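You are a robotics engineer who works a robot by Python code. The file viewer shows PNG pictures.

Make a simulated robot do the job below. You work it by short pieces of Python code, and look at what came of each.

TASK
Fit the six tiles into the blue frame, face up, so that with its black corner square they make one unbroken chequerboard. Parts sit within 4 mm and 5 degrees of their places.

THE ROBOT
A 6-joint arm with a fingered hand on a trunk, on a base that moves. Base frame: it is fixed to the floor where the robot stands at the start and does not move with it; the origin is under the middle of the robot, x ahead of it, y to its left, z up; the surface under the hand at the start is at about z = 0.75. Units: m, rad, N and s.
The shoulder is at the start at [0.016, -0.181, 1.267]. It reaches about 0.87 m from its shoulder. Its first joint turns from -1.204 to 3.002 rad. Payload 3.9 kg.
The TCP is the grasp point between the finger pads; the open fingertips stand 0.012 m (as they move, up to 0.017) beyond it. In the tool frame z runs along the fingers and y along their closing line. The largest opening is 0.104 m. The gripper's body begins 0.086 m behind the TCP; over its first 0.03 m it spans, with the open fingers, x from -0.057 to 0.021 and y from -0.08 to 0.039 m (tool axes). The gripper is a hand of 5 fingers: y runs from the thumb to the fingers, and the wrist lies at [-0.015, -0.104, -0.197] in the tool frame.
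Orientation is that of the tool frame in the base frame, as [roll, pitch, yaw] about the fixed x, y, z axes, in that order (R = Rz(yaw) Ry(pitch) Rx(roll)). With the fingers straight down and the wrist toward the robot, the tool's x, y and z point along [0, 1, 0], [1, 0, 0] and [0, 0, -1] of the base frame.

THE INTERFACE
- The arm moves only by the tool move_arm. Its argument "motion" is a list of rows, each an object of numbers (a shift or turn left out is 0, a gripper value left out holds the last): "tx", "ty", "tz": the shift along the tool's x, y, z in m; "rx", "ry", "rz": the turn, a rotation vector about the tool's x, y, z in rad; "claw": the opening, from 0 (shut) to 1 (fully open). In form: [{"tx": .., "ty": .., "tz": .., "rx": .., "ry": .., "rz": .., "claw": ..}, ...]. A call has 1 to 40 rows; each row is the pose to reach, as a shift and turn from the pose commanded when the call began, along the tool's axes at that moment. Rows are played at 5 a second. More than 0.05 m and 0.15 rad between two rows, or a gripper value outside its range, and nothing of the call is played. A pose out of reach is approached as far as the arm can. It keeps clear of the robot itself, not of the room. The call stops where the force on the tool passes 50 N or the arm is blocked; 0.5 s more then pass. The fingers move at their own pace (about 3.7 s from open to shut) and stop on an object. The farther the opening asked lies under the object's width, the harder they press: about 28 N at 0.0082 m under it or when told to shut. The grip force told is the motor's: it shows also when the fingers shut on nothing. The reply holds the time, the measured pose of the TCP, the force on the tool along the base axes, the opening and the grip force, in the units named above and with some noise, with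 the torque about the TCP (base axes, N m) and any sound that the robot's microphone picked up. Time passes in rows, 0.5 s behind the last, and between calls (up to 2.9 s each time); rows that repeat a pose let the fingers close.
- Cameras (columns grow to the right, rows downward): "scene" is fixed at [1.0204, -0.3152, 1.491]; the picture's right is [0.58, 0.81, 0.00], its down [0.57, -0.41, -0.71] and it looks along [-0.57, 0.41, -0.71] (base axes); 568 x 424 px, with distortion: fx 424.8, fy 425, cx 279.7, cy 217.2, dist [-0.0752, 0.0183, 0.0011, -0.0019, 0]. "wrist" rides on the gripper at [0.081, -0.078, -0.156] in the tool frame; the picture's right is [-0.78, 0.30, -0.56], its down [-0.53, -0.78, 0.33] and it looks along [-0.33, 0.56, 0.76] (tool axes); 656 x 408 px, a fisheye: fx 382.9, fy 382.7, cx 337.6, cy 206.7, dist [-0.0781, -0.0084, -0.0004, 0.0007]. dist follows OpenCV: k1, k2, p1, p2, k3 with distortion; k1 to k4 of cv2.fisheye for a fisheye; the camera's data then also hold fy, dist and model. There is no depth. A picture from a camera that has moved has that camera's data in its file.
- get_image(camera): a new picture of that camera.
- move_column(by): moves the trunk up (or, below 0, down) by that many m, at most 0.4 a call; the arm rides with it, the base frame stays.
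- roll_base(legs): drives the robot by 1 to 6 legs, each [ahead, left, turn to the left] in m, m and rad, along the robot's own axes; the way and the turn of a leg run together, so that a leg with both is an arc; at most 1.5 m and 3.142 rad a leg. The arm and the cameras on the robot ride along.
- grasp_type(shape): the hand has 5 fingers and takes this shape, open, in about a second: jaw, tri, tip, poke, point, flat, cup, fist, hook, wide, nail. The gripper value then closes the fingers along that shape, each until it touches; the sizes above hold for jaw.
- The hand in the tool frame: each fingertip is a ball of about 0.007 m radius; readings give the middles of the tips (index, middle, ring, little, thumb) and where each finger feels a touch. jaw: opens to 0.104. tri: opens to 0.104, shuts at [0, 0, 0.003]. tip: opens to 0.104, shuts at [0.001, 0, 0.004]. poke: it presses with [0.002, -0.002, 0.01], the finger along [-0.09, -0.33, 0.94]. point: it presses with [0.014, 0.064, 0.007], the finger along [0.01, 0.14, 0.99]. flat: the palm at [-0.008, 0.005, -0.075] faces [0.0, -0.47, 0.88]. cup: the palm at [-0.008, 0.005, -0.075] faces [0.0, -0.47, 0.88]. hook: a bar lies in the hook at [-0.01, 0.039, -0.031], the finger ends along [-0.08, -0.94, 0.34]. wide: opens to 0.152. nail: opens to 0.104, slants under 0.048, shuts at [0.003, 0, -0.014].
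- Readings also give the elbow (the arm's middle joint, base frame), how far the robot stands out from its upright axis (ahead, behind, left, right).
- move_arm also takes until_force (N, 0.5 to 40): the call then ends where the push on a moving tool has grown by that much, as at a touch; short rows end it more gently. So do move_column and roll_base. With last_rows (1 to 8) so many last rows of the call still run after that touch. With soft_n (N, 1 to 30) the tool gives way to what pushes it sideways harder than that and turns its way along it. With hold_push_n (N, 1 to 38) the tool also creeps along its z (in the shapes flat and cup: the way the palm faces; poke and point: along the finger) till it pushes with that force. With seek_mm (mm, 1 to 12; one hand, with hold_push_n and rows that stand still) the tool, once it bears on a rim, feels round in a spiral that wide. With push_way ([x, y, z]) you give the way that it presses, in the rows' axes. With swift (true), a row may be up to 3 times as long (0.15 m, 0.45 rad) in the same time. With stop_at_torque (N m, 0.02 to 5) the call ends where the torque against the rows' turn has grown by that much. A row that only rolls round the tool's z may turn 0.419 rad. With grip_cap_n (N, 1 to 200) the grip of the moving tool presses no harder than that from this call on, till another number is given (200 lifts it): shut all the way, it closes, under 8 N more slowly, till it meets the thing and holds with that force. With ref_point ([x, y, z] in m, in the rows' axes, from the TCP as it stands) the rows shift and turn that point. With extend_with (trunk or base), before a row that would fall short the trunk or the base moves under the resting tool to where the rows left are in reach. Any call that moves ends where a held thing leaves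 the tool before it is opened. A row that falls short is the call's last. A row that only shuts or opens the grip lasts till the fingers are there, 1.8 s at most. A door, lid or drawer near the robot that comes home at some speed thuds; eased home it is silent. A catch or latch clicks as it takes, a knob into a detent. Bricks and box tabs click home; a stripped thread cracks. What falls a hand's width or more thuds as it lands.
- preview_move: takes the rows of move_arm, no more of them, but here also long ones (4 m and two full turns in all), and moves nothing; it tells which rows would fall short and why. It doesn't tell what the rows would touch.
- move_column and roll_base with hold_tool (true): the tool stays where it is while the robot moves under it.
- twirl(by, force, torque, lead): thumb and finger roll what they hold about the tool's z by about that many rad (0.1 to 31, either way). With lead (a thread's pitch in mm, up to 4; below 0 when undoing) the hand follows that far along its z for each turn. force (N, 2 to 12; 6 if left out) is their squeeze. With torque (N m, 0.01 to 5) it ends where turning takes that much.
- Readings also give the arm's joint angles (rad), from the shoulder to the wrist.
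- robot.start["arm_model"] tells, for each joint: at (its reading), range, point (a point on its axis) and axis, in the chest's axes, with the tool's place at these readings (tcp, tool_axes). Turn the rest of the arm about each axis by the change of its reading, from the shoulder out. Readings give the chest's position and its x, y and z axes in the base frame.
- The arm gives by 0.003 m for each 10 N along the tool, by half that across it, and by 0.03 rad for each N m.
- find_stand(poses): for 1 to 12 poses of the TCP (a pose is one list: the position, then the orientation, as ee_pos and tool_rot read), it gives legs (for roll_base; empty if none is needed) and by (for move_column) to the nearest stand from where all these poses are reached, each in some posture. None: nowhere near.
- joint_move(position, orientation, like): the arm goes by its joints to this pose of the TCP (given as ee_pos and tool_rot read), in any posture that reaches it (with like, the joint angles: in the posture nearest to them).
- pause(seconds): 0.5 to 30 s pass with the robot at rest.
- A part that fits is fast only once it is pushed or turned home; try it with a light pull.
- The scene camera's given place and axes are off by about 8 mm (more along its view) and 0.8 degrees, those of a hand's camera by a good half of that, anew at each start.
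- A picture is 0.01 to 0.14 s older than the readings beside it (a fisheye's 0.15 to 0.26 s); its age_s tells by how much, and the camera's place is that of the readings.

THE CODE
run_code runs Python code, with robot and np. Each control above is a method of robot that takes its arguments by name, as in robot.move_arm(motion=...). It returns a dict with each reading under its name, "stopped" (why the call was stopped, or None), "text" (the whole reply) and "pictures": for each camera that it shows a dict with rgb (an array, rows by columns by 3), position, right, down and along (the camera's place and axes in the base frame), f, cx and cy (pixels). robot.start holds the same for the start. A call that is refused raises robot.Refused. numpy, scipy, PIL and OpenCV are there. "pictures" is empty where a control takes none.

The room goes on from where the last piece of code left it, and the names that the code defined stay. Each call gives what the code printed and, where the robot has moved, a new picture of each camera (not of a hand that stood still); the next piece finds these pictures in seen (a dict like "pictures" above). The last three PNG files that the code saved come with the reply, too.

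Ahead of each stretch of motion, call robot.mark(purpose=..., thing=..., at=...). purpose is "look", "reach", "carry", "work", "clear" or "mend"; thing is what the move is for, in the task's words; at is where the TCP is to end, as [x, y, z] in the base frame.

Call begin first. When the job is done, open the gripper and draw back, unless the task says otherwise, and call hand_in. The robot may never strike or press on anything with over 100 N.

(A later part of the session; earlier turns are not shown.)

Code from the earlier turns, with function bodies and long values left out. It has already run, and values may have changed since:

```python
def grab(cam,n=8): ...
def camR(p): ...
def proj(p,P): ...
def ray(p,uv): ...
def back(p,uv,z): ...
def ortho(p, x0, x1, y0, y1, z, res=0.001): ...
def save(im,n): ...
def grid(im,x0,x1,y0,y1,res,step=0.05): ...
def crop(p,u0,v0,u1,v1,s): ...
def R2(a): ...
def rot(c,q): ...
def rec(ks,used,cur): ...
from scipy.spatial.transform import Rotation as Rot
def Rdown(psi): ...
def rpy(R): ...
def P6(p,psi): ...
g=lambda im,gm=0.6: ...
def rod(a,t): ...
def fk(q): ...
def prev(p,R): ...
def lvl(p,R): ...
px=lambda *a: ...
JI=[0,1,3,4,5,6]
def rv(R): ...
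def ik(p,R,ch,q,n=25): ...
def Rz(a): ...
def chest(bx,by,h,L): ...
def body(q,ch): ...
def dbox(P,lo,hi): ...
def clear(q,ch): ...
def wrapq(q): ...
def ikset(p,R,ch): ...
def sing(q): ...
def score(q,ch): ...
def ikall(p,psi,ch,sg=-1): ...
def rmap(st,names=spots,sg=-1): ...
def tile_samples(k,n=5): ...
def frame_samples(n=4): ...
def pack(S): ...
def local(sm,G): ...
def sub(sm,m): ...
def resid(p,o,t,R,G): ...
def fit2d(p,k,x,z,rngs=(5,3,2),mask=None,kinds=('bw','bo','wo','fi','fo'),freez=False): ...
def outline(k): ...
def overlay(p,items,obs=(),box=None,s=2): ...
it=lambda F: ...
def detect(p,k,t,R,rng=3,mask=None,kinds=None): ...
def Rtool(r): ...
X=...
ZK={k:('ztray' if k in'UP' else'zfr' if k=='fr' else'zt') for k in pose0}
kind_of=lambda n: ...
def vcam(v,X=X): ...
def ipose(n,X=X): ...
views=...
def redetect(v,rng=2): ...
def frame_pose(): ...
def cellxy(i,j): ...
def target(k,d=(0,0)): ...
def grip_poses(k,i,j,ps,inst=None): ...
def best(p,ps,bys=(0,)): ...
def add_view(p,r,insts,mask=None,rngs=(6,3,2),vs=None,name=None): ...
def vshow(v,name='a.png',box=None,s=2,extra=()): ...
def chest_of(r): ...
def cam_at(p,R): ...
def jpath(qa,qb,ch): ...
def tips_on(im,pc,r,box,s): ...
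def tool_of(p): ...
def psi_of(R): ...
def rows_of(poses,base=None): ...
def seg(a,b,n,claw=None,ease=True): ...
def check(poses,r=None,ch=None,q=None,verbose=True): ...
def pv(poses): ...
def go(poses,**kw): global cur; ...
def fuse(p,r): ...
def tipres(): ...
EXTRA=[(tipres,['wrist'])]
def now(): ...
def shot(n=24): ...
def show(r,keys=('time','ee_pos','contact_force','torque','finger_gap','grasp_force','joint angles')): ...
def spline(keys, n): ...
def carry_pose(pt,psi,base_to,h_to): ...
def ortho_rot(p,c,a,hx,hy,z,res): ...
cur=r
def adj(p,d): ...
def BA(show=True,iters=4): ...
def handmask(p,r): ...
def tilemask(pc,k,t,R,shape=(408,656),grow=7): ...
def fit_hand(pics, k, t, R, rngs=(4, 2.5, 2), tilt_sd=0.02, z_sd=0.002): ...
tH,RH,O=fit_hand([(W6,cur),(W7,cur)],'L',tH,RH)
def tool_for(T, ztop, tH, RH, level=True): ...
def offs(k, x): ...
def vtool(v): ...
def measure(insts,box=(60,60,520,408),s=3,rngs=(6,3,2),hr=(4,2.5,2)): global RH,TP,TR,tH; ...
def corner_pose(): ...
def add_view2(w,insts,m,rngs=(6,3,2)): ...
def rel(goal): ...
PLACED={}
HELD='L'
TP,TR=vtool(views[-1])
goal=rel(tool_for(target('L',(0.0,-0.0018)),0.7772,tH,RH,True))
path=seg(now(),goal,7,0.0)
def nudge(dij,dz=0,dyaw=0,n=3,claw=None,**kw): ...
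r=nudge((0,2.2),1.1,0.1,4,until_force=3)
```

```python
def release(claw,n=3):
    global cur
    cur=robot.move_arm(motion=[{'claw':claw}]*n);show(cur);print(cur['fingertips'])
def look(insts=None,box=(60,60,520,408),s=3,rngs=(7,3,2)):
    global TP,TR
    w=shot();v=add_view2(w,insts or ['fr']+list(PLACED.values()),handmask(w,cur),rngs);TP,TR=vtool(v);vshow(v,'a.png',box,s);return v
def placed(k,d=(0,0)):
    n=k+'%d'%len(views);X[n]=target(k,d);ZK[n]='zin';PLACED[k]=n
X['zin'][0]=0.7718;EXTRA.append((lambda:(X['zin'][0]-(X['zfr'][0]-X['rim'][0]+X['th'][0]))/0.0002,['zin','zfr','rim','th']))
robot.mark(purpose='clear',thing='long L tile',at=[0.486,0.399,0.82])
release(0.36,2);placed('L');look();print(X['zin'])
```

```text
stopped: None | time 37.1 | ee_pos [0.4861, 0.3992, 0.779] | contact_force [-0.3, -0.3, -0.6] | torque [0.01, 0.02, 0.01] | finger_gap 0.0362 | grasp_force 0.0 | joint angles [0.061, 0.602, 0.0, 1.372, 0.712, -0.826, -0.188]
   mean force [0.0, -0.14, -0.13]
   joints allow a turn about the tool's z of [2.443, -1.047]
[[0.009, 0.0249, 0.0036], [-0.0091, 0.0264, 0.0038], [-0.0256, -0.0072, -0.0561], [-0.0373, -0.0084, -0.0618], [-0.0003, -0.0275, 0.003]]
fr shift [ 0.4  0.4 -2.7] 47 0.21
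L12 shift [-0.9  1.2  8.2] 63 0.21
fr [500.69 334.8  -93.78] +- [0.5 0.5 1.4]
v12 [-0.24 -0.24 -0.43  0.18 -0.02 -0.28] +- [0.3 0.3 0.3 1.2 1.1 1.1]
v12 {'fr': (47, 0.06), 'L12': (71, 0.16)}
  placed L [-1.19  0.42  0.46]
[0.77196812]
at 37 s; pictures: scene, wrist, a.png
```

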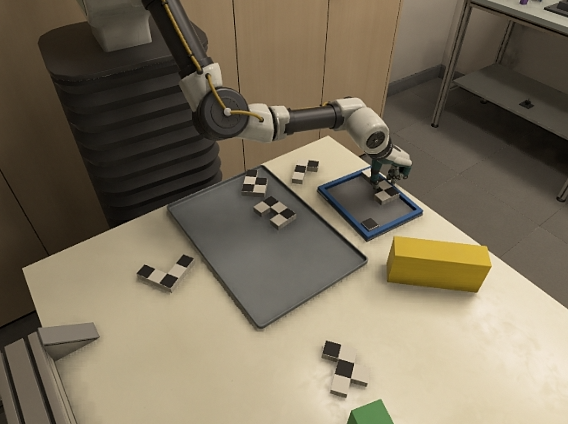

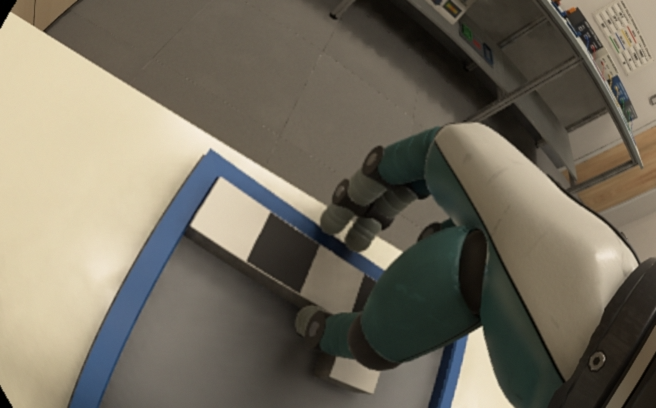

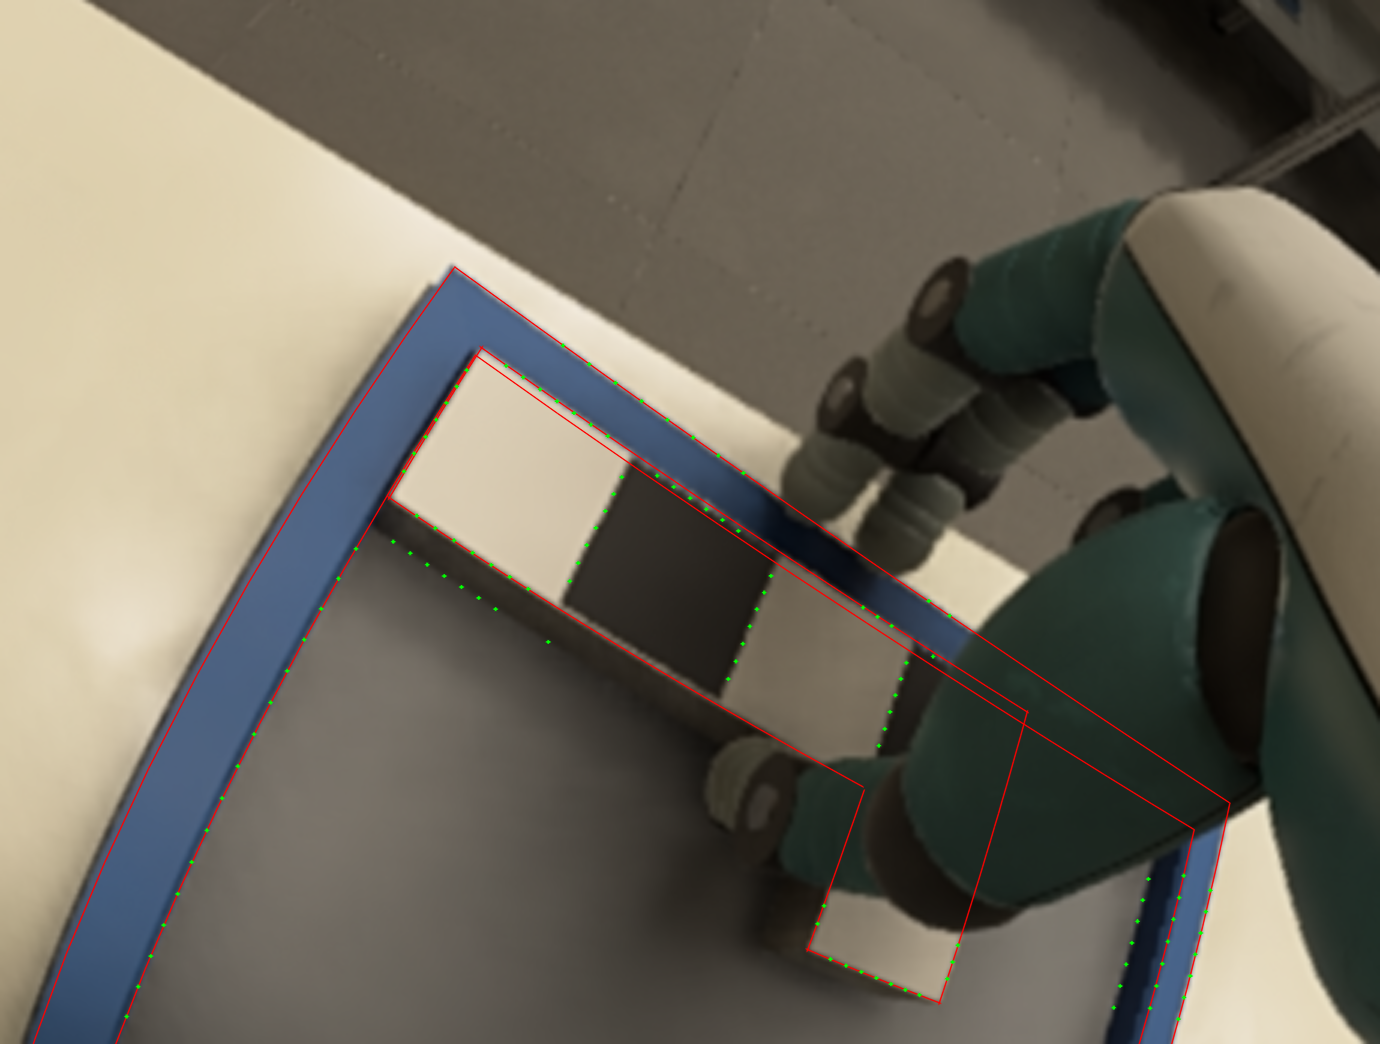

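```python
b0=np.array(cur['robot x, y, heading']);chP=chest_of(cur)
def chest_at(h,dL=0,dx=0,dy=0):
    R=Rz(np.radians(h)-b0[2]);c=np.r_[b0[:2],0];return c+R@(chP[0]-c)+[dx,dy,dL],R@chP[1]
def best(p,ps):
    out=[]
    for dL in(-0.08,-0.04,0,0.04):
        row=''
        for h in range(20,106,5):
            ch=chest_at(h,dL);s=[ikall(np.r_[p,z],ps,ch) for z in(0.767,0.83)]
            sc=min(x[0] for x in s) if all(s) else -1
            row+='.' if sc<0 else str(min(9,int(sc*50)))
        out.append(row)
    return '  '.join(out)
print(' '*20+'  '.join(['2 3 4 5 6 7 8 9 A ']*4))
for o in [('U',2,0.4,180),('U',2,0.4,0),('U',2,0,90),('F',3.5,2.1,0),('F',4.5,1,0),('P',4.5,3.1,0),('P',4.5,3.1,180),('P',4.5,3.5,90),('J',0.1,1,90),('J',0,1.1,180),('V',1.0,3,90),('V',2,2,0)]:
    a,b,c,d=grip_poses(*o)
    print(o,a.round(3),c.round(3));print('   pick  %5.0f     '%b,best(a,b));print('   place %5.0f     '%d,best(c,d))
```

```text
2 3 4 5 6 7 8 9 A   2 3 4 5 6 7 8 9 A   2 3 4 5 6 7 8 9 A   2 3 4 5 6 7 8 9 A 
('U', 2, 0.4, 180) [0.401 0.117] [0.481 0.288]
   pick      8      ..........663.....  ..........59980...  ..........299992..  ..........0699983.
   place   175      ...........2898...  ..........149996..  ...........0799972  ..............4789
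('U', 2, 0.4, 0) [0.401 0.117] [0.481 0.288]
   pick    188      .........29.......  .........298......  .........2998.....  .........399993...
   place    -5      ...........9979...  ...........79999..  ...........699999.  ...........4999999
('U', 2, 0, 90) [0.399 0.129] [0.48  0.276]
   pick    -82      ..................  ..................  ...............1..  ................13
   place    85      ......199999......  ......1899995.....  ...0..16999995....  ...1..169999995...
('F', 3.5, 2.1, 0) [0.768 0.002] [0.531 0.335]
   pick     36      .....28992........  .......4772.......  ..........21..0...  ..................
   place    -5      ....223445899994..  .....33445799999..  .......44579999991  .........579999999
('F', 4.5, 1, 0) [ 0.812 -0.007] [0.558 0.299]
   pick     36      ..........2.......  ..................  ..................  ..................
   place    -5      ...233455899997...  ....234557999992..  ......55579999994.  ........6799999999
('P', 4.5, 3.1, 0) [0.283 0.136] [0.564 0.362]
   pick    228      .............2....  ..............5...  .............087..  ..............8996
   place    -5      ......3999999999..  ........899999998.  .........499999998  ...........5999999
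('P', 4.5, 3.1, 180) [0.283 0.136] [0.564 0.362]
   pick     48      ..................  ..................  ..................  .................0
   place   175      ..................  ..................  ..................  ..................
('P', 4.5, 3.5, 90) [0.292 0.128] [0.565 0.374]
   pick    -42      ..................  ..................  ..................  ..................
   place    85      .......9999999....  ........7999999...  .........2999996..  ...........279983.
('J', 0.1, 1, 90) [0.308 0.268] [0.426 0.312]
   pick    131      .........8998.....  .........69996....  .........499998...  .........299999940
   place    85      ........29999.....  ........199996....  .........899996...  .........7999996..
('J', 0, 1.1, 180) [0.304 0.269] [0.424 0.315]
   pick    221      ...............8..  ...............69.  ...............698  ...............699
   place   175      ...........2899...  ........00149998..  ..........5799998.  ............799999
('V', 1.0, 3, 90) [ 0.429 -0.158] [0.459 0.369]
   pick     29      98................  997...............  9998..............  999993............
   place    85      ...11222599999....  ...112224999997...  ....122248999996..  ......42489999995.
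('V', 2, 2, 0) [ 0.417 -0.199] [0.486 0.336]
   pick    -61      ..300.............  ..7767............  ..599993..........  ..39999980........
   place    -5      ...........59989..  ...........499997.  ...........3999998  ...........3899999
at 37 s; pictures: none, as the robot has not moved
```

```python
def K(xy,z,ps,claw=None): return (np.r_[xy[:2],z],Rdown(np.radians(ps)),claw)
def steps(path,start=None):
    P=[start or now()]+list(path);return max(np.linalg.norm(a[0]-b[0]) for a,b in zip(P,P[1:])).round(3),max(Rot.from_matrix(a[1]@b[1].T).magnitude() for a,b in zip(P,P[1:]))
pk,psk,plc,psp=grip_poses('U',2,0.4,180);p,R=now()
path=spline([(p,R),(p+[0,0,0.025],R,1.0),K((p[:2]+pk)/2+[0.02,0],0.845,50,1.0),K(pk,0.82,psk,1.0),K(pk,0.792,psk,1.0)],24)
print(steps(path));q,_=check(path);pv(path+[K(pk,0.767,psk)])
q,_=check(seg(path[-1],K(pk,0.767,psk),4),q=q)
for dx in(0,0.04,0.08):
  for dy in(-0.04,0,0.04):
    mid=(pk+plc)/2+[dx,dy];print(dx,dy,end=' ')
    check(spline([K(pk,0.767,psk),K(pk,0.80,psk),K(mid,0.84,90),K(plc,0.815,psp),K(plc,0.79,psp)],34),q=q)
```

```text
(np.float64(0.022), 0.1063923061157937)
model ok/table/self/limit/sing/-step [ 1.     0.13   0.054  0.334  0.055 -0.217] end q [-0.75  0.39  0.    2.05 -0.38 -1.3   1.72]
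every row is in reach
model ok/table/self/limit/sing/-step [ 1.     0.105  0.054  0.403  0.123 -0.031] end q [-0.72  0.34  0.    1.96 -0.42 -1.23  1.72]
0 -0.04 model ok/table/self/limit/sing/-step [ 0.     0.119  0.054 -1.137  0.    -0.647] end q [-1.87  2.47  0.    0.6  -2.44 -1.29  3.63]
0 0 model ok/table/self/limit/sing/-step [ 0.     0.119  0.054 -0.664  0.    -0.519] end q [-1.82  2.29  0.    0.92  0.64  1.13  0.21]
0 0.04 model ok/table/self/limit/sing/-step [ 0.     0.119  0.054  0.086  0.    -0.393] end q [ 0.36  0.78  0.    0.53 -1.87  1.62  0.75]
0.04 -0.04 model ok/table/self/limit/sing/-step [ 0.     0.119  0.054 -1.146  0.    -1.   ] end q [-1.87  2.47  0.    0.6  -2.44 -1.29  3.63]
0.04 0 model ok/table/self/limit/sing/-step [ 0.     0.119  0.054 -0.664  0.    -0.448] end q [-1.82  2.29  0.    0.92  0.64  1.13  0.21]
0.04 0.04 model ok/table/self/limit/sing/-step [ 0.     0.119  0.054  0.023  0.    -0.481] end q [ 0.36  0.78  0.    0.53 -1.87  1.62  0.75]
0.08 -0.04 model ok/table/self/limit/sing/-step [ 0.     0.119  0.054 -1.164  0.    -0.598] end q [-1.87  2.47  0.    0.6  -2.44 -1.29  3.63]
0.08 0 model ok/table/self/limit/sing/-step [ 0.     0.119  0.054 -0.664  0.    -0.895] end q [-1.82  2.29  0.    0.92  0.64  1.13  0.21]
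0.08 0.04 model ok/table/self/limit/sing/-step [ 0.     0.119  0.054  0.008  0.    -0.321] end q [ 0.36  0.78  0.    0.53 -1.87  1.62  0.75]
at 37 s; pictures: scene, wrist
```

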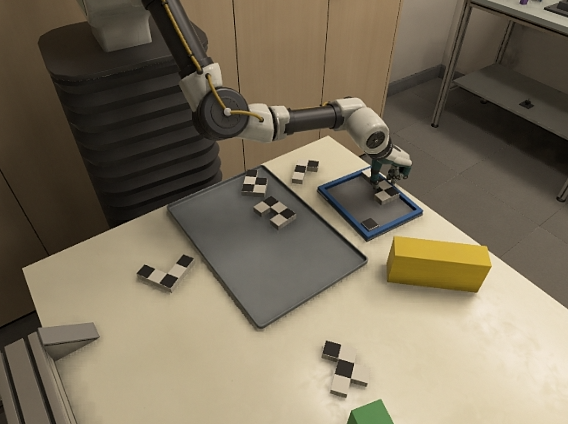

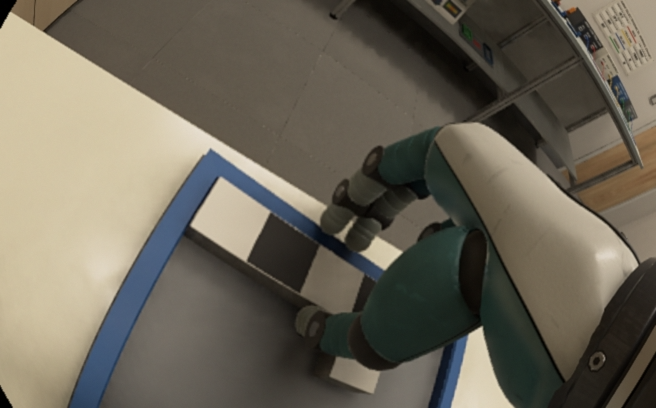

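```python
def sgn(q):
    t,Rr,pts,axs=fk(q);return np.sign(np.linalg.det(np.r_[np.cross(axs[JI],pts[5]-pts[JI]).T,0.2*axs[JI].T]))
def allsol(xy,z,ps,ch):
    for q in ikset(np.r_[xy,z],Rdown(np.radians(ps)),ch): print('  ',ps.round() if hasattr(ps,'round') else ps,q.round(2),sgn(q),np.round(clear(q,ch),3),round(sing(q),3))
allsol(pk,0.8,psk,chP);print();allsol(plc,0.8,psp,chP);print(sgn(np.array(cur['joint angles'])))
SG=sgn(np.array(cur['joint angles']))
def okq(xy,z,ps,ch):
    s=[(score(q,ch),q) for q in ikset(np.r_[xy,z],Rdown(np.radians(ps)),ch) if q[5]<0 and sgn(q)==SG and q[1]<1.57]
    return max(s,key=lambda x:x[0]) if s else (-1,None)
def dp_path(a,pa,b,pb,ch,z=0.83,n=6,need=0.14,span=0.12,st=0.03):
    layers=[[(np.array(a),pa,*okq(a,z,pa,ch))]]
    for i in range(1,n):
        c=a+(b-a)*i/n;ps=pa+(pb-pa)*i/n;L=[]
        for dx in np.arange(-span,span+1e-6,st):
            for dy in np.arange(-span,span+1e-6,st):
                sc,q=okq(c+[dx,dy],z,ps,ch)
                if sc>0.02:L.append((c+[dx,dy],ps,sc,q))
        layers.append(L)
    layers.append([(np.array(b),pb,*okq(b,z,pb,ch))])
    cost=[(0,[layers[0][0]])]
    for L in layers[1:]:
        cost=[min(((c+np.sum((pth[-1][0]-x[0])**2)*100+np.sum((pth[-1][3]-x[3])**2)*0.7+max(0,need-x[2])*15,pth+[x]) for c,pth in cost),key=lambda y:y[0]) for x in L]
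    for x in cost[0][1]:print('   ',x[0].round(3),round(x[1]),round(x[2],2),x[3].round(2))
    return [(x[0],x[1]) for x in cost[0][1]]
wpU=dp_path(pk,psk,plc,psp,chP,need=0.2)
```

```text
8.0 [-0.77  0.41 -0.    2.08 -0.37 -1.32  1.73] -1.0 [0.139 0.055 0.385] 0.113

   175.0 [ 0.25  0.77  0.    1.08  1.35 -1.68 -1.92] -1.0 [0.139 0.129 0.329] 0.07
   175.0 [ 0.33  0.8   0.    0.59 -1.84  1.63  0.79] 1.0 [0.139 0.132 0.376] 0.066
-1.0
    [0.401 0.117] 8 0.32 [-0.81  0.49 -0.    2.19 -0.32 -1.41  1.76]
    [0.384 0.176] 35 0.34 [-0.76  0.51 -0.    2.17 -0.28 -1.14  1.36]
    [0.367 0.234] 63 0.33 [-0.67  0.59 -0.    2.13 -0.04 -0.92  0.88]
    [0.381 0.293] 91 0.35 [-0.5   0.78 -0.    2.01  0.5  -0.77  0.27]
    [0.394 0.321] 119 0.38 [-0.3   0.88 -0.    1.85  1.14 -0.86 -0.52]
    [0.438 0.32 ] 147 0.4 [-0.03  0.89 -0.    1.52  1.5  -1.25 -1.26]
    [0.481 0.288] 175 0.31 [ 0.2   0.84  0.    1.21  1.44 -1.69 -1.82]
at 37 s; pictures: none, as the robot has not moved
```

```python
robot.mark(purpose='reach',thing='U-shaped tile',at=[float(pk[0]),float(pk[1]),0.767])
r=go(path);print(r['fingertips'])
v=look(['U','fr'],box=(0,0,656,408),s=2.2)
pk,psk,plc,psp=grip_poses('U',2,0.4,180);print(pk,psk,TP,psi_of(TR),X['ztray'])
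```

```text
stopped: None | time 42.4 | ee_pos [0.4001, 0.1151, 0.7915] | contact_force [0.8, 0.5, 0.4] | torque [-0.01, -0.01, -0.02] | finger_gap 0.0977 | grasp_force 0.0 | joint angles [-0.763, 0.391, 0.0, 2.056, -0.389, -1.293, 1.73]
   joints allow a turn about the tool's z of [1.047, -1.047]
  tool [0.4002 0.1154 0.7913] psi 7.78 err mm [-0.3 -1.9 -0.7] mrad [ 6.8 -0.2  2.7]
[[0.009, 0.0586, 0.0026], [-0.009, 0.059, 0.004], [-0.0247, -0.0076, -0.0543], [-0.0362, -0.0082, -0.0624], [-0.0001, -0.0586, 0.0028]]
U not found
fr shift [-0.7 -1.6  0.2] 80 0.07
fr [500.27 334.51 -93.73] +- [0.5 0.4 1.3]
v13 [ 0.3   0.78  0.47  0.38 -0.14 -0.  ] +- [0.4 0.4 0.5 1.2 1.2 1. ]
v13 {'fr': (80, 0.07)}
  placed L [-1.22  0.41  0.46]
[0.40015454 0.11716188] 7.63533987046344 [0.40019902 0.11628902 0.79139342] 7.774425878833445 [0.77046016]
at 45 s; pictures: scene, wrist, a.png
```

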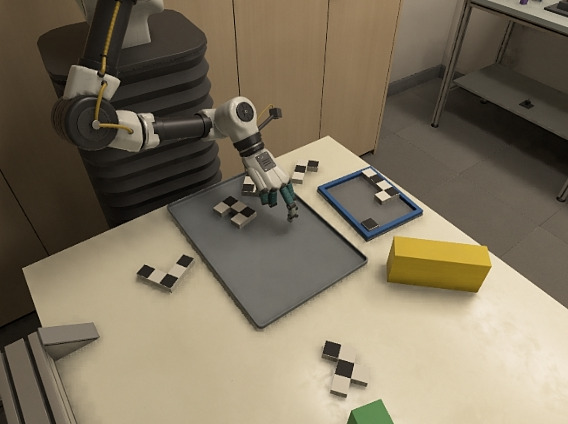

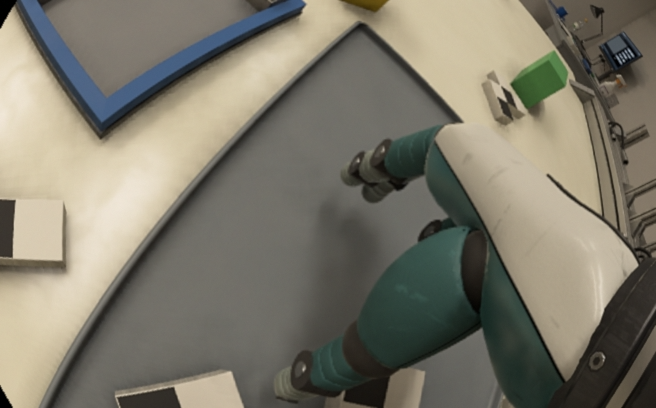

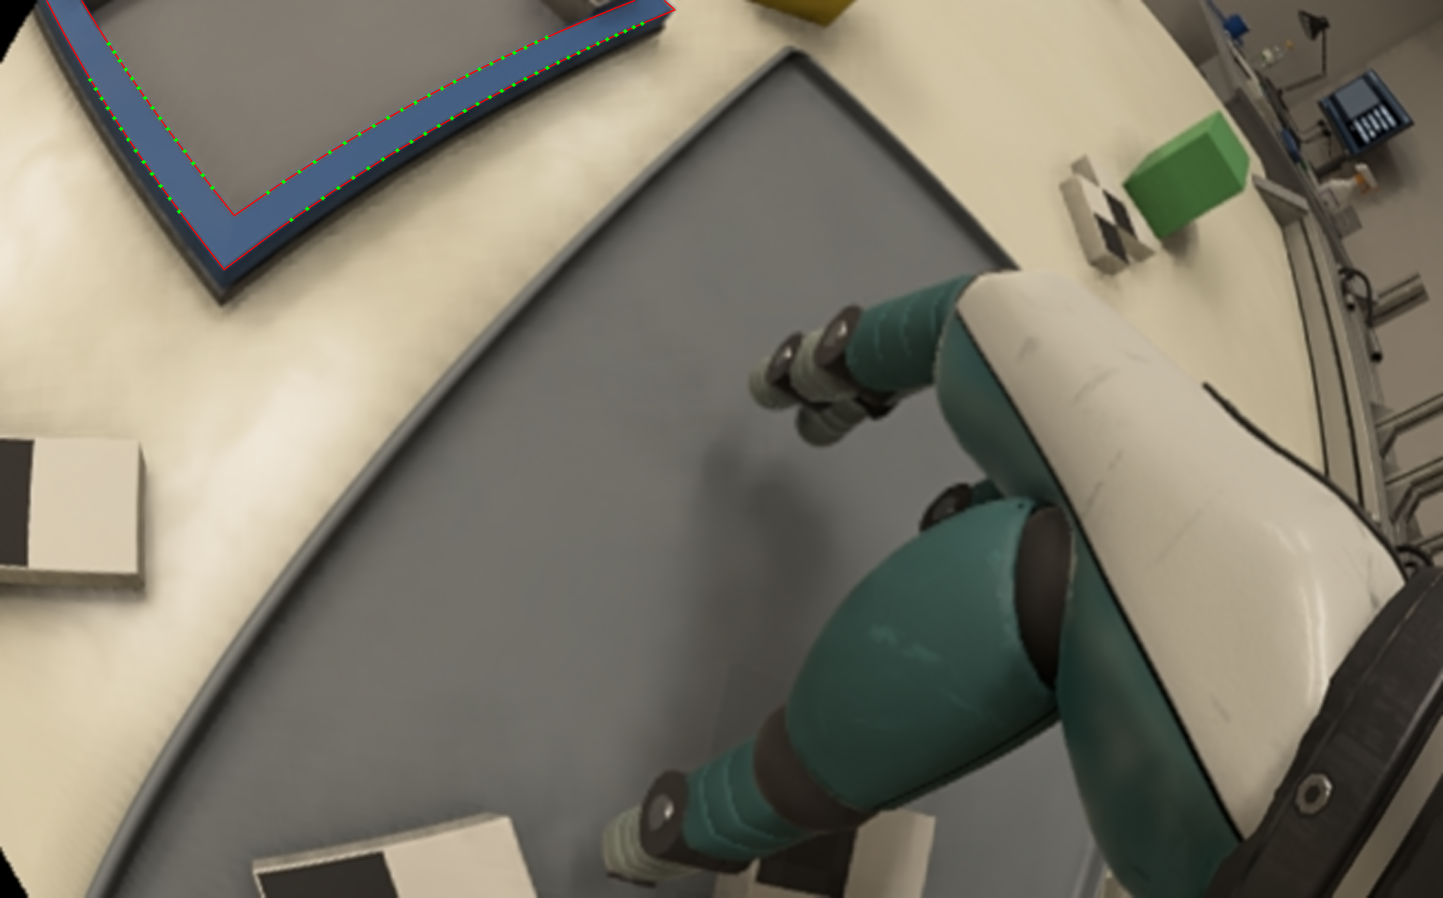

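```python
print(cur['text'])
S4=grab('scene',12);Sc=adj(S4,X['scene'])
B=(0.2,0.65,-0.27,0.46)
save(grid(ortho(Sc,*B,0.770,0.0005),*B,0.0005),'a.png')
for n in('V','F','P','J','fr',PLACED['L']):
    x,o,e=fit2d(Sc,kind_of(n),X[n],X[ZK[n]][0],(3,2));print(n,None if x is None else ((x[:3]-X[n])*1000).round(1),len(o['uv']),round(e,2))
```

```text
time: 42.4
ee_pos: [0.4001, 0.1151, 0.7915]
tool_rot: [3.141, -0.008, 1.707]
contact_force: [0.8, 0.5, 0.4]
torque: [-0.01, -0.01, -0.02]
finger_gap: 0.0977
grasp_force: 0.0
shape: tri
fingertips: [[0.009, 0.0586, 0.0026], [-0.009, 0.059, 0.004], [-0.0247, -0.0076, -0.0543], [-0.0362, -0.0082, -0.0624], [-0.0001, -0.0586, 0.0028]]
joint angles: [-0.763, 0.391, 0.0, 2.056, -0.389, -1.293, 1.73]
elbow: [0.2652, -0.2109, 1.0702]
joints allow a turn about the tool's z of: [1.047, -1.047]
trunk travel left (down, up): [-0.416, 0.041]
robot x, y, heading: [-0.0235, 0.0024, 1.471]
stands out: [0.284, 0.316, 0.284, 0.487]
chest position: [-0.0213, -0.0309, 1.3131]
chest axes: [[0.0986, 0.9951, -0.0039], [-0.9951, 0.0986, 0.0028], [0.0032, 0.0036, 1.0]]
stops so far: 1
V [-0.1  0.1  2.3] 70 0.06
F [-0.1  0.   1.9] 60 0.07
P [-0.4 -0.4 24.2] 40 0.21
J [ 0.2 -0.5  2.3] 56 0.1
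fr [ 0.1 -0.1  1.8] 165 0.07
L12 [0.  0.4 2.8] 89 0.09
at 48 s; pictures: a.png
```

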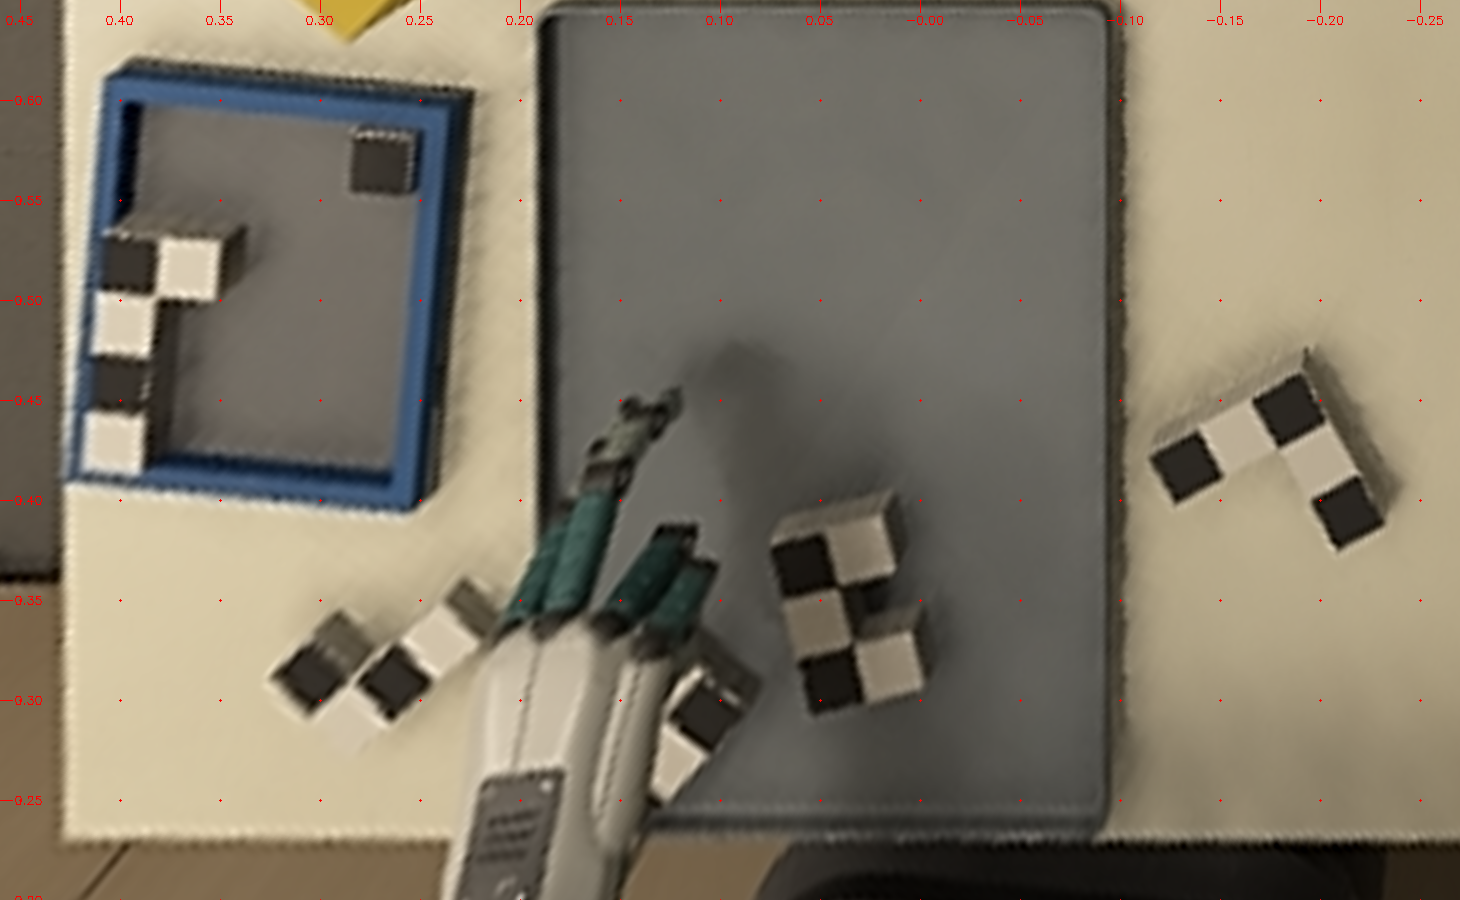

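```python
xU,o,e=fit2d(Sc,'U',np.array([0.339,0.052,np.radians(13)]),0.770,(4,2,1.5));print(xU,len(o['uv']),e)
S5=grab('scene',12);Sc=adj(S5,X['scene'])
xU2,o,e=fit2d(Sc,'U',xU,0.770,(4,2,1.5));print(xU2,len(o['uv']),e)
save(np.vstack([np.hstack([S5['rgb'],np.abs(S5['rgb']-S4['rgb'])*5]),np.hstack([seen['scene']['rgb'],np.abs(S5['rgb']-seen['scene']['rgb'])*5])]),'a.png')
save(crop(grab('wrist',8),0,0,656,408,2),'b.png')
```

```text
[0.33846913 0.05173363 0.2455978  0.77      ] 85 0.06024987378205644
[0.33846826 0.05173658 0.24564818 0.77      ] 85 0.0607926212914731
at 52 s; pictures: a.png, b.png
```

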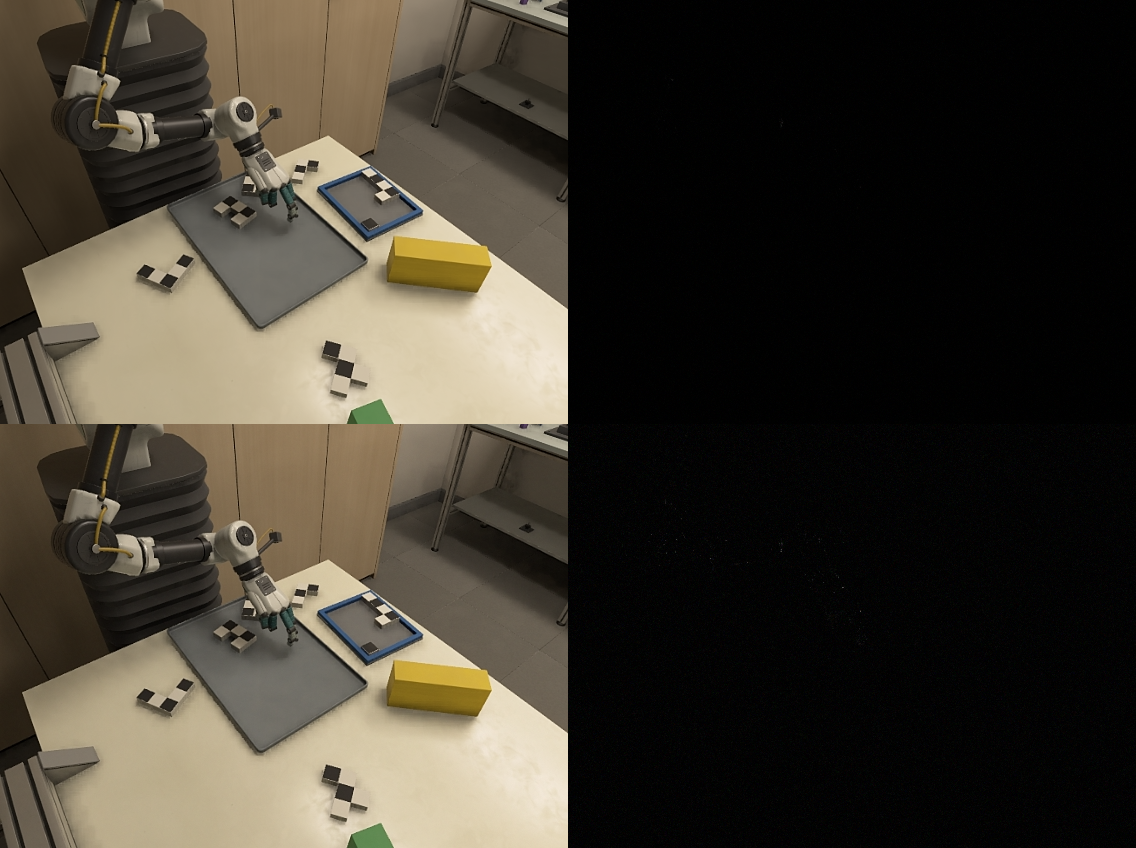

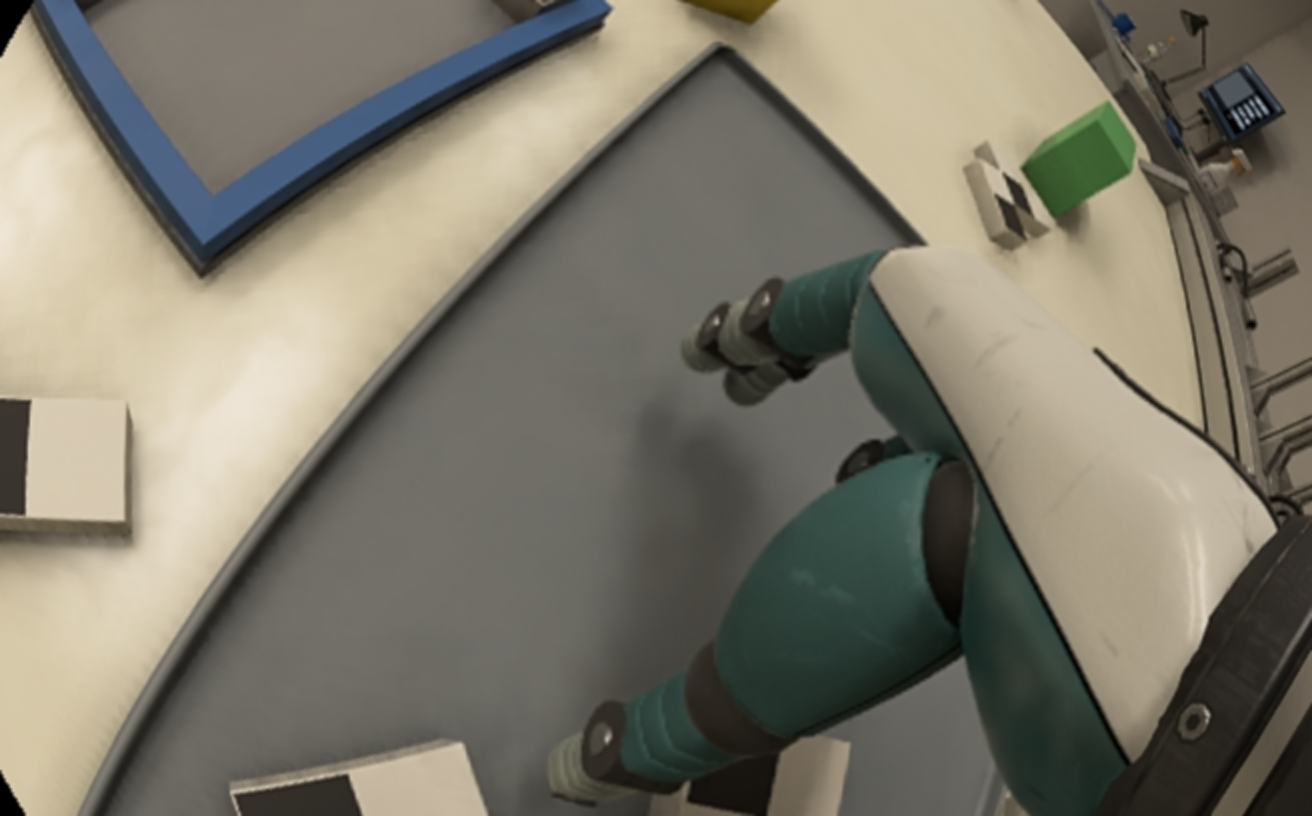

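```python
X['Ub']=xU2[:3].copy();ZK['Ub']='ztray'
views.append(dict(p=S5,cam='scene',obs={'Ub':detect(Sc,'U',*ipose('Ub'),2),PLACED['L']:detect(Sc,'L',*ipose(PLACED['L']),2)}));BA(['Ub'])
print(' '*20+'  '.join(['2 3 4 5 6 7 8 9 A ']*4))
for o in [('U',2,0.4,180),('U',2,0.4,0),('U',2,0,90),('U',2,0,-90)]:
    a,b,c,d=grip_poses(*o,inst='Ub')
    print(o,a.round(3),c.round(3));print('   pick  %5.0f     '%b,best(a,b));print('   place %5.0f     '%d,best(c,d))
    allsol(a,0.77,b,chP)
```

```text
Ub [338.93  51.52 245.41] +- [0.6 0.5 7.9]
None {'Ub': (100, 0.07), 'L12': (108, 0.09)}
                    2 3 4 5 6 7 8 9 A   2 3 4 5 6 7 8 9 A   2 3 4 5 6 7 8 9 A   2 3 4 5 6 7 8 9 A 
('U', 2, 0.4, 180) [0.342 0.04 ] [0.481 0.288]
   pick     14      ..................  ............1.....  ............12....  ............232...
   place   175      ...........2898...  ..........149996..  ...........179997.  ..............4789
   14.0 [-0.99  0.76 -0.    2.22  2.9   1.29 -1.19] 1.0 [ 0.109  0.049 -0.033] 0.106
   14.0 [-0.99  0.18 -0.    2.03 -0.65 -1.01  1.74] -1.0 [0.109 0.012 0.165] 0.108
('U', 2, 0.4, 0) [0.342 0.04 ] [0.481 0.288]
   pick    194      ........04........  .........91.......  ........0893......  ........099980....
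   place    -5      ...........9979...  ...........79998..  ...........699999.  ...........4999999
   194.0 [-0.92  1.17 -0.    1.98  1.62 -0.95 -1.93] -1.0 [0.109 0.143 0.231] 0.053
   194.0 [-0.84  1.04 -0.    1.55 -1.4   1.09  0.76] 1.0 [0.109 0.143 0.313] 0.082
('U', 2, 0, 90) [0.339 0.052] [0.48  0.276]
   pick    -76      ..................  ..................  ................1.  .................2
   place    85      ......199999......  ......1899995.....  ......16999995....  ...1..069999995...
   -76.0 [-0.52  0.73 -0.    1.86 -2.58  1.91 -0.14] 1.0 [0.109 0.105 0.098] 0.118
('U', 2, 0, -90) [0.339 0.052] [0.48  0.276]
   pick    104      ...5963...........  ...29994..........  ...0999980........  ....7999996.......
   place   -95      ..................  ................1.  .................0  ..................
at 52 s; pictures: none, as the robot has not moved
```

```python
pk,psk,plc,psp=grip_poses('U',2,0.4,180,'Ub');p,R=now()
path=spline([(p,R),K((p[:2]+pk)/2+[0.004,0],0.803,11),K(pk,0.797,psk),K(pk,0.787,psk)],11)
print(steps(path));q,_=check(path+[K(pk,0.767,psk)]);pv(path+[K(pk,0.767,psk)])
P_,r_=body(q,chest_of(cur));print(np.c_[P_,r_].round(3))
wpU=dp_path(pk,psk,plc,psp,chP,z=0.82,need=0.2)
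```

```text
(np.float64(0.016), 0.016765832493313152)
model ok/table/self/limit/sing/-step [ 1.     0.105  0.011  0.127  0.106 -0.078] end q [-0.97  0.18  0.    2.02 -0.65 -1.01  1.73]
every row is in reach
[[ 0.177 -0.138  1.21   0.05 ]
 [ 0.185 -0.203  1.159  0.05 ]
 [ 0.194 -0.267  1.107  0.062]
 [ 0.198 -0.199  1.032  0.05 ]
 [ 0.199 -0.11   0.98   0.05 ]
 [ 0.199 -0.021  0.927  0.05 ]
 [ 0.244 -0.     0.964  0.055]
 [ 0.276  0.008  0.92   0.05 ]
 [ 0.307  0.016  0.877  0.05 ]
 [ 0.345  0.025  0.807  0.05 ]
 [ 0.247  0.1    0.932  0.025]]
    [0.342 0.04 ] 14 0.06 [-1.07  0.23 -0.    2.22 -0.6  -1.12  1.7 ]
    [0.365 0.141] 41 0.25 [-0.9   0.49 -0.    2.18 -0.37 -0.99  1.36]
    [0.358 0.213] 68 0.29 [-0.75  0.6  -0.    2.13 -0.06 -0.82  0.87]
    [0.351 0.254] 94 0.3 [-0.64  0.75 -0.    2.09  0.42 -0.7   0.28]
    [0.375 0.295] 121 0.36 [-0.4   0.89 -0.    1.91  1.12 -0.8  -0.52]
    [0.428 0.307] 148 0.4 [-0.09  0.89 -0.    1.55  1.5  -1.22 -1.27]
    [0.481 0.288] 175 0.3 [ 0.21  0.82  0.    1.17  1.41 -1.68 -1.85]
at 55 s; pictures: scene, wrist
```

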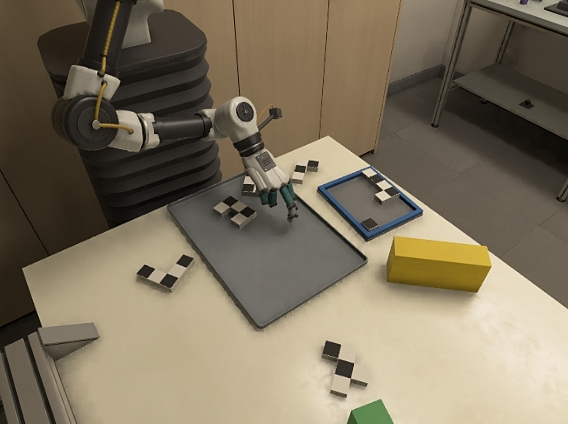

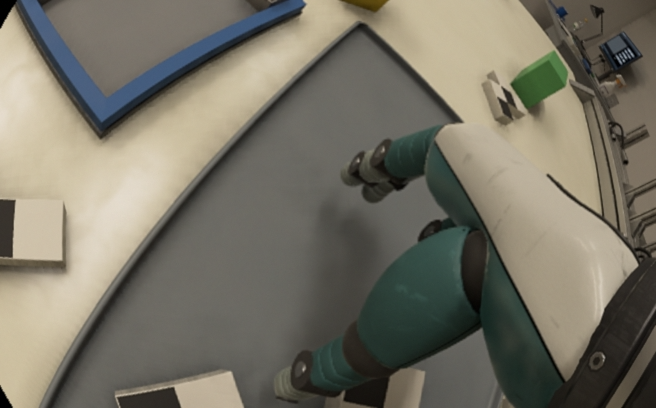

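```python
robot.mark(purpose='reach',thing='U-shaped tile',at=[float(pk[0]),float(pk[1]),0.767])
r=go(path)
v=look(['Ub','P'],box=(0,0,656,408),s=2.2)
pk,psk,plc,psp=grip_poses('U',2,0.4,180,'Ub');print(pk,psk,TP,psi_of(TR),X['ztray'])
```

```text
stopped: None | time 58.3 | ee_pos [0.344, 0.0398, 0.789] | contact_force [0.1, 0.4, -0.8] | torque [0.01, 0.02, -0.04] | finger_gap 0.0977 | grasp_force 0.0 | joint angles [-1.009, 0.199, 0.0, 2.112, -0.62, -1.065, 1.705]
   joints allow a turn about the tool's z of [1.222, -0.349]
  tool [0.3432 0.0406 0.7891] psi 13.84 err mm [1.3 0.7 2.1] mrad [-1.9  1.4 -3.9]
Ub shift [ 0.5 -1.  -1.4] 60 0.17
P shift [ 0.5 -0.8 -0.6] 91 0.17
fr [500.12 334.4  -93.5 ] +- [0.5 0.4 1.3]
v15 [-0.23  0.6  -0.05  0.45  0.14  0.13] +- [0.4 0.3 0.4 1.1 1.1 1.1]
v15 {'Ub': (60, 0.13), 'P': (91, 0.14)}
  placed L [-1.21  0.38  0.47]
[0.34184045 0.03963298] 14.013081807124138 [0.3429477  0.04111157 0.78901587] 13.846982435867432 [0.77068422]
at 61 s; pictures: scene, wrist, a.png
```

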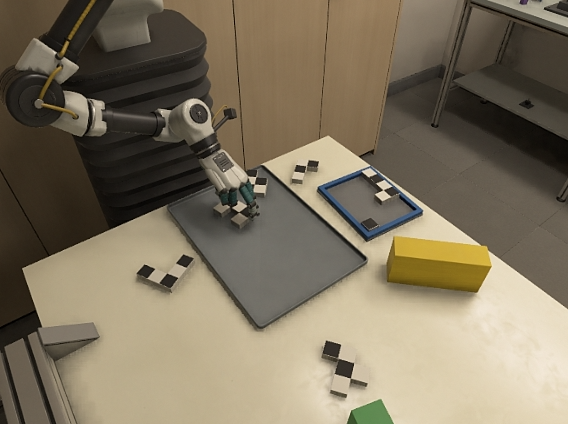

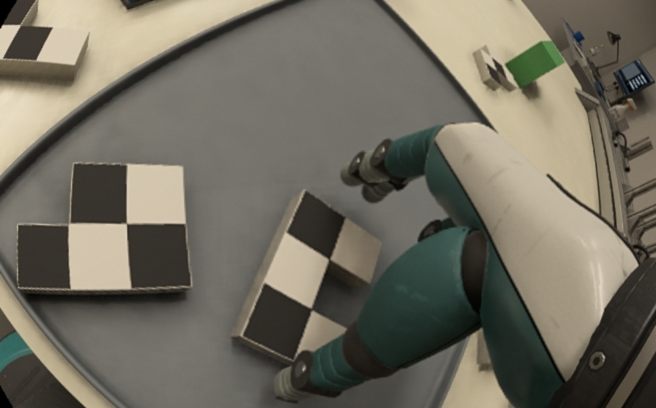

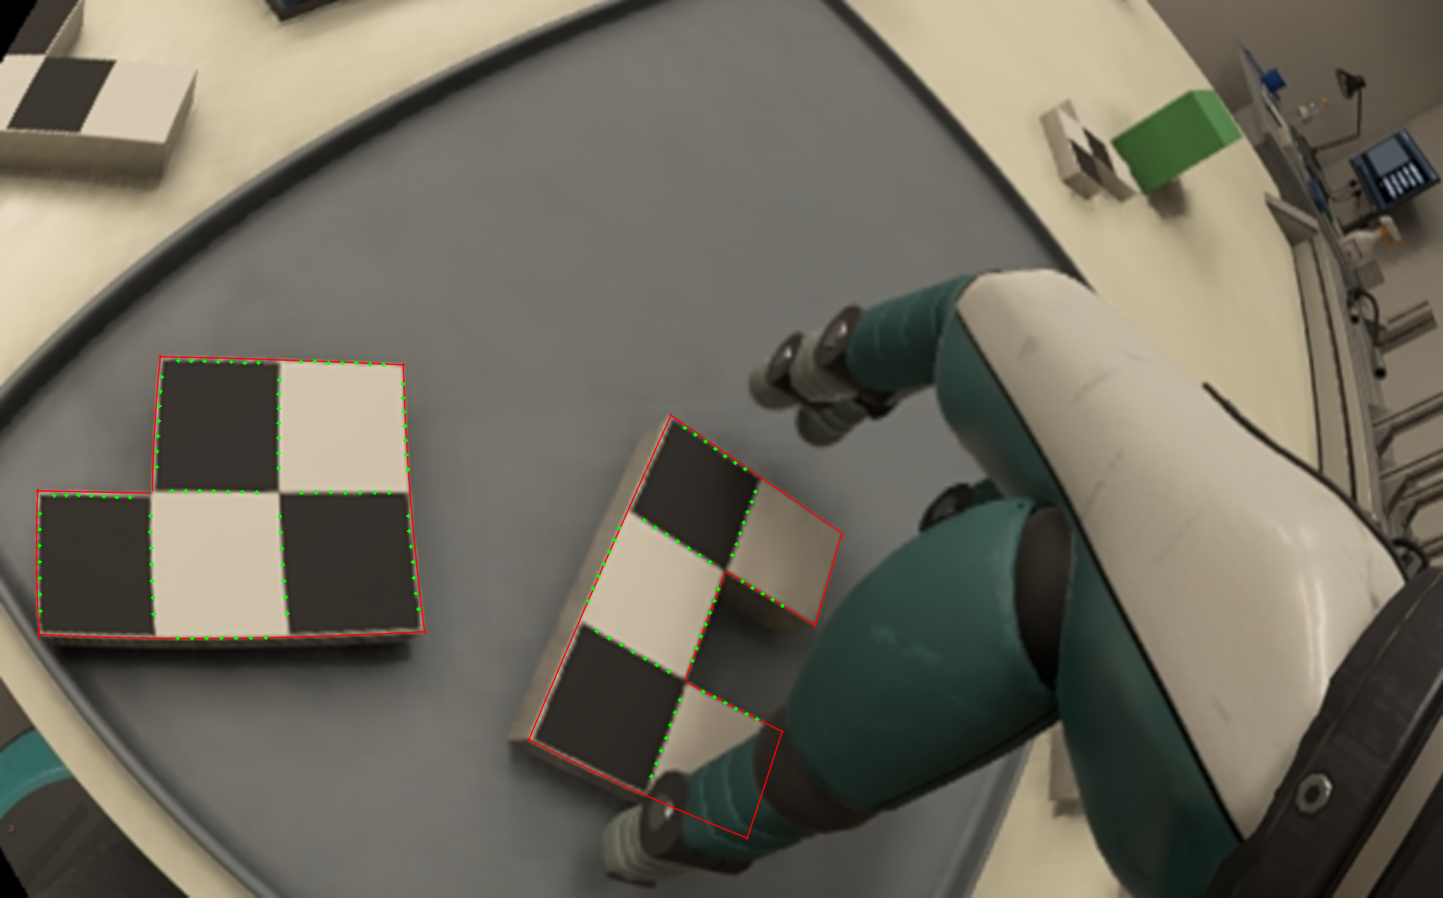

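```python
def pick(k,inst,pk,psk,z,claw,cap=8,n=5):
    global HELD,tH,RH
    goal=rel(K(pk,z,psk)[:2])
    r=go(seg(now(),goal,n,claw)+[(*goal,claw)]+[(*goal,0.0)]*2,grip_cap_n=cap);print(r['fingertips'])
    HELD=k;w=shot();p,R=tool_of(w);t,Rr=ipose(inst)
    tH,RH,O=fit_hand([(w,cur)],k,R.T@(t-p),R.T@Rr,(8,4,2),tilt_sd=0.01,z_sd=0.001)
    save(overlay(O[0][0],[(k,tH,RH)],[O[0][1]],(160,100,500,408),3.5),'a.png')
pick('U','Ub',pk,psk,0.7693,1.0)
```

```text
stopped: None | time 65.9 | ee_pos [0.3415, 0.0385, 0.7682] | contact_force [0.6, -0.3, -0.4] | torque [-0.04, 0.01, 0.0] | finger_gap 0.0848 | grasp_force 7.5 | joint angles [-0.979, 0.175, 0.0, 2.033, -0.648, -1.016, 1.724]
   mean force [-0.15, 0.04, -0.12]
   touch [[0.0093, 0.0456, 0.0021], [-0.0088, 0.0454, 0.0036], None, None, [0.0, -0.0441, 0.0011]]
   joints allow a turn about the tool's z of [1.396, -0.524]
  tool [0.3412 0.0389 0.7682] psi 13.89 err mm [-0.9 -0.1 -1.2] mrad [-1.8  1.3 -2.1]
[[0.0091, 0.0501, 0.0046], [-0.0091, 0.0504, 0.0044], [-0.025, -0.0072, -0.0622], [-0.0359, -0.0069, -0.0673], [0.0, -0.0499, 0.0038]]
U in hand: centre [ 0.66 -0.62 -3.27] yaw 89.44 normal mrad [-4.8 10.7] n 47 res 0.10
at 66 s; pictures: scene, wrist, a.png
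```

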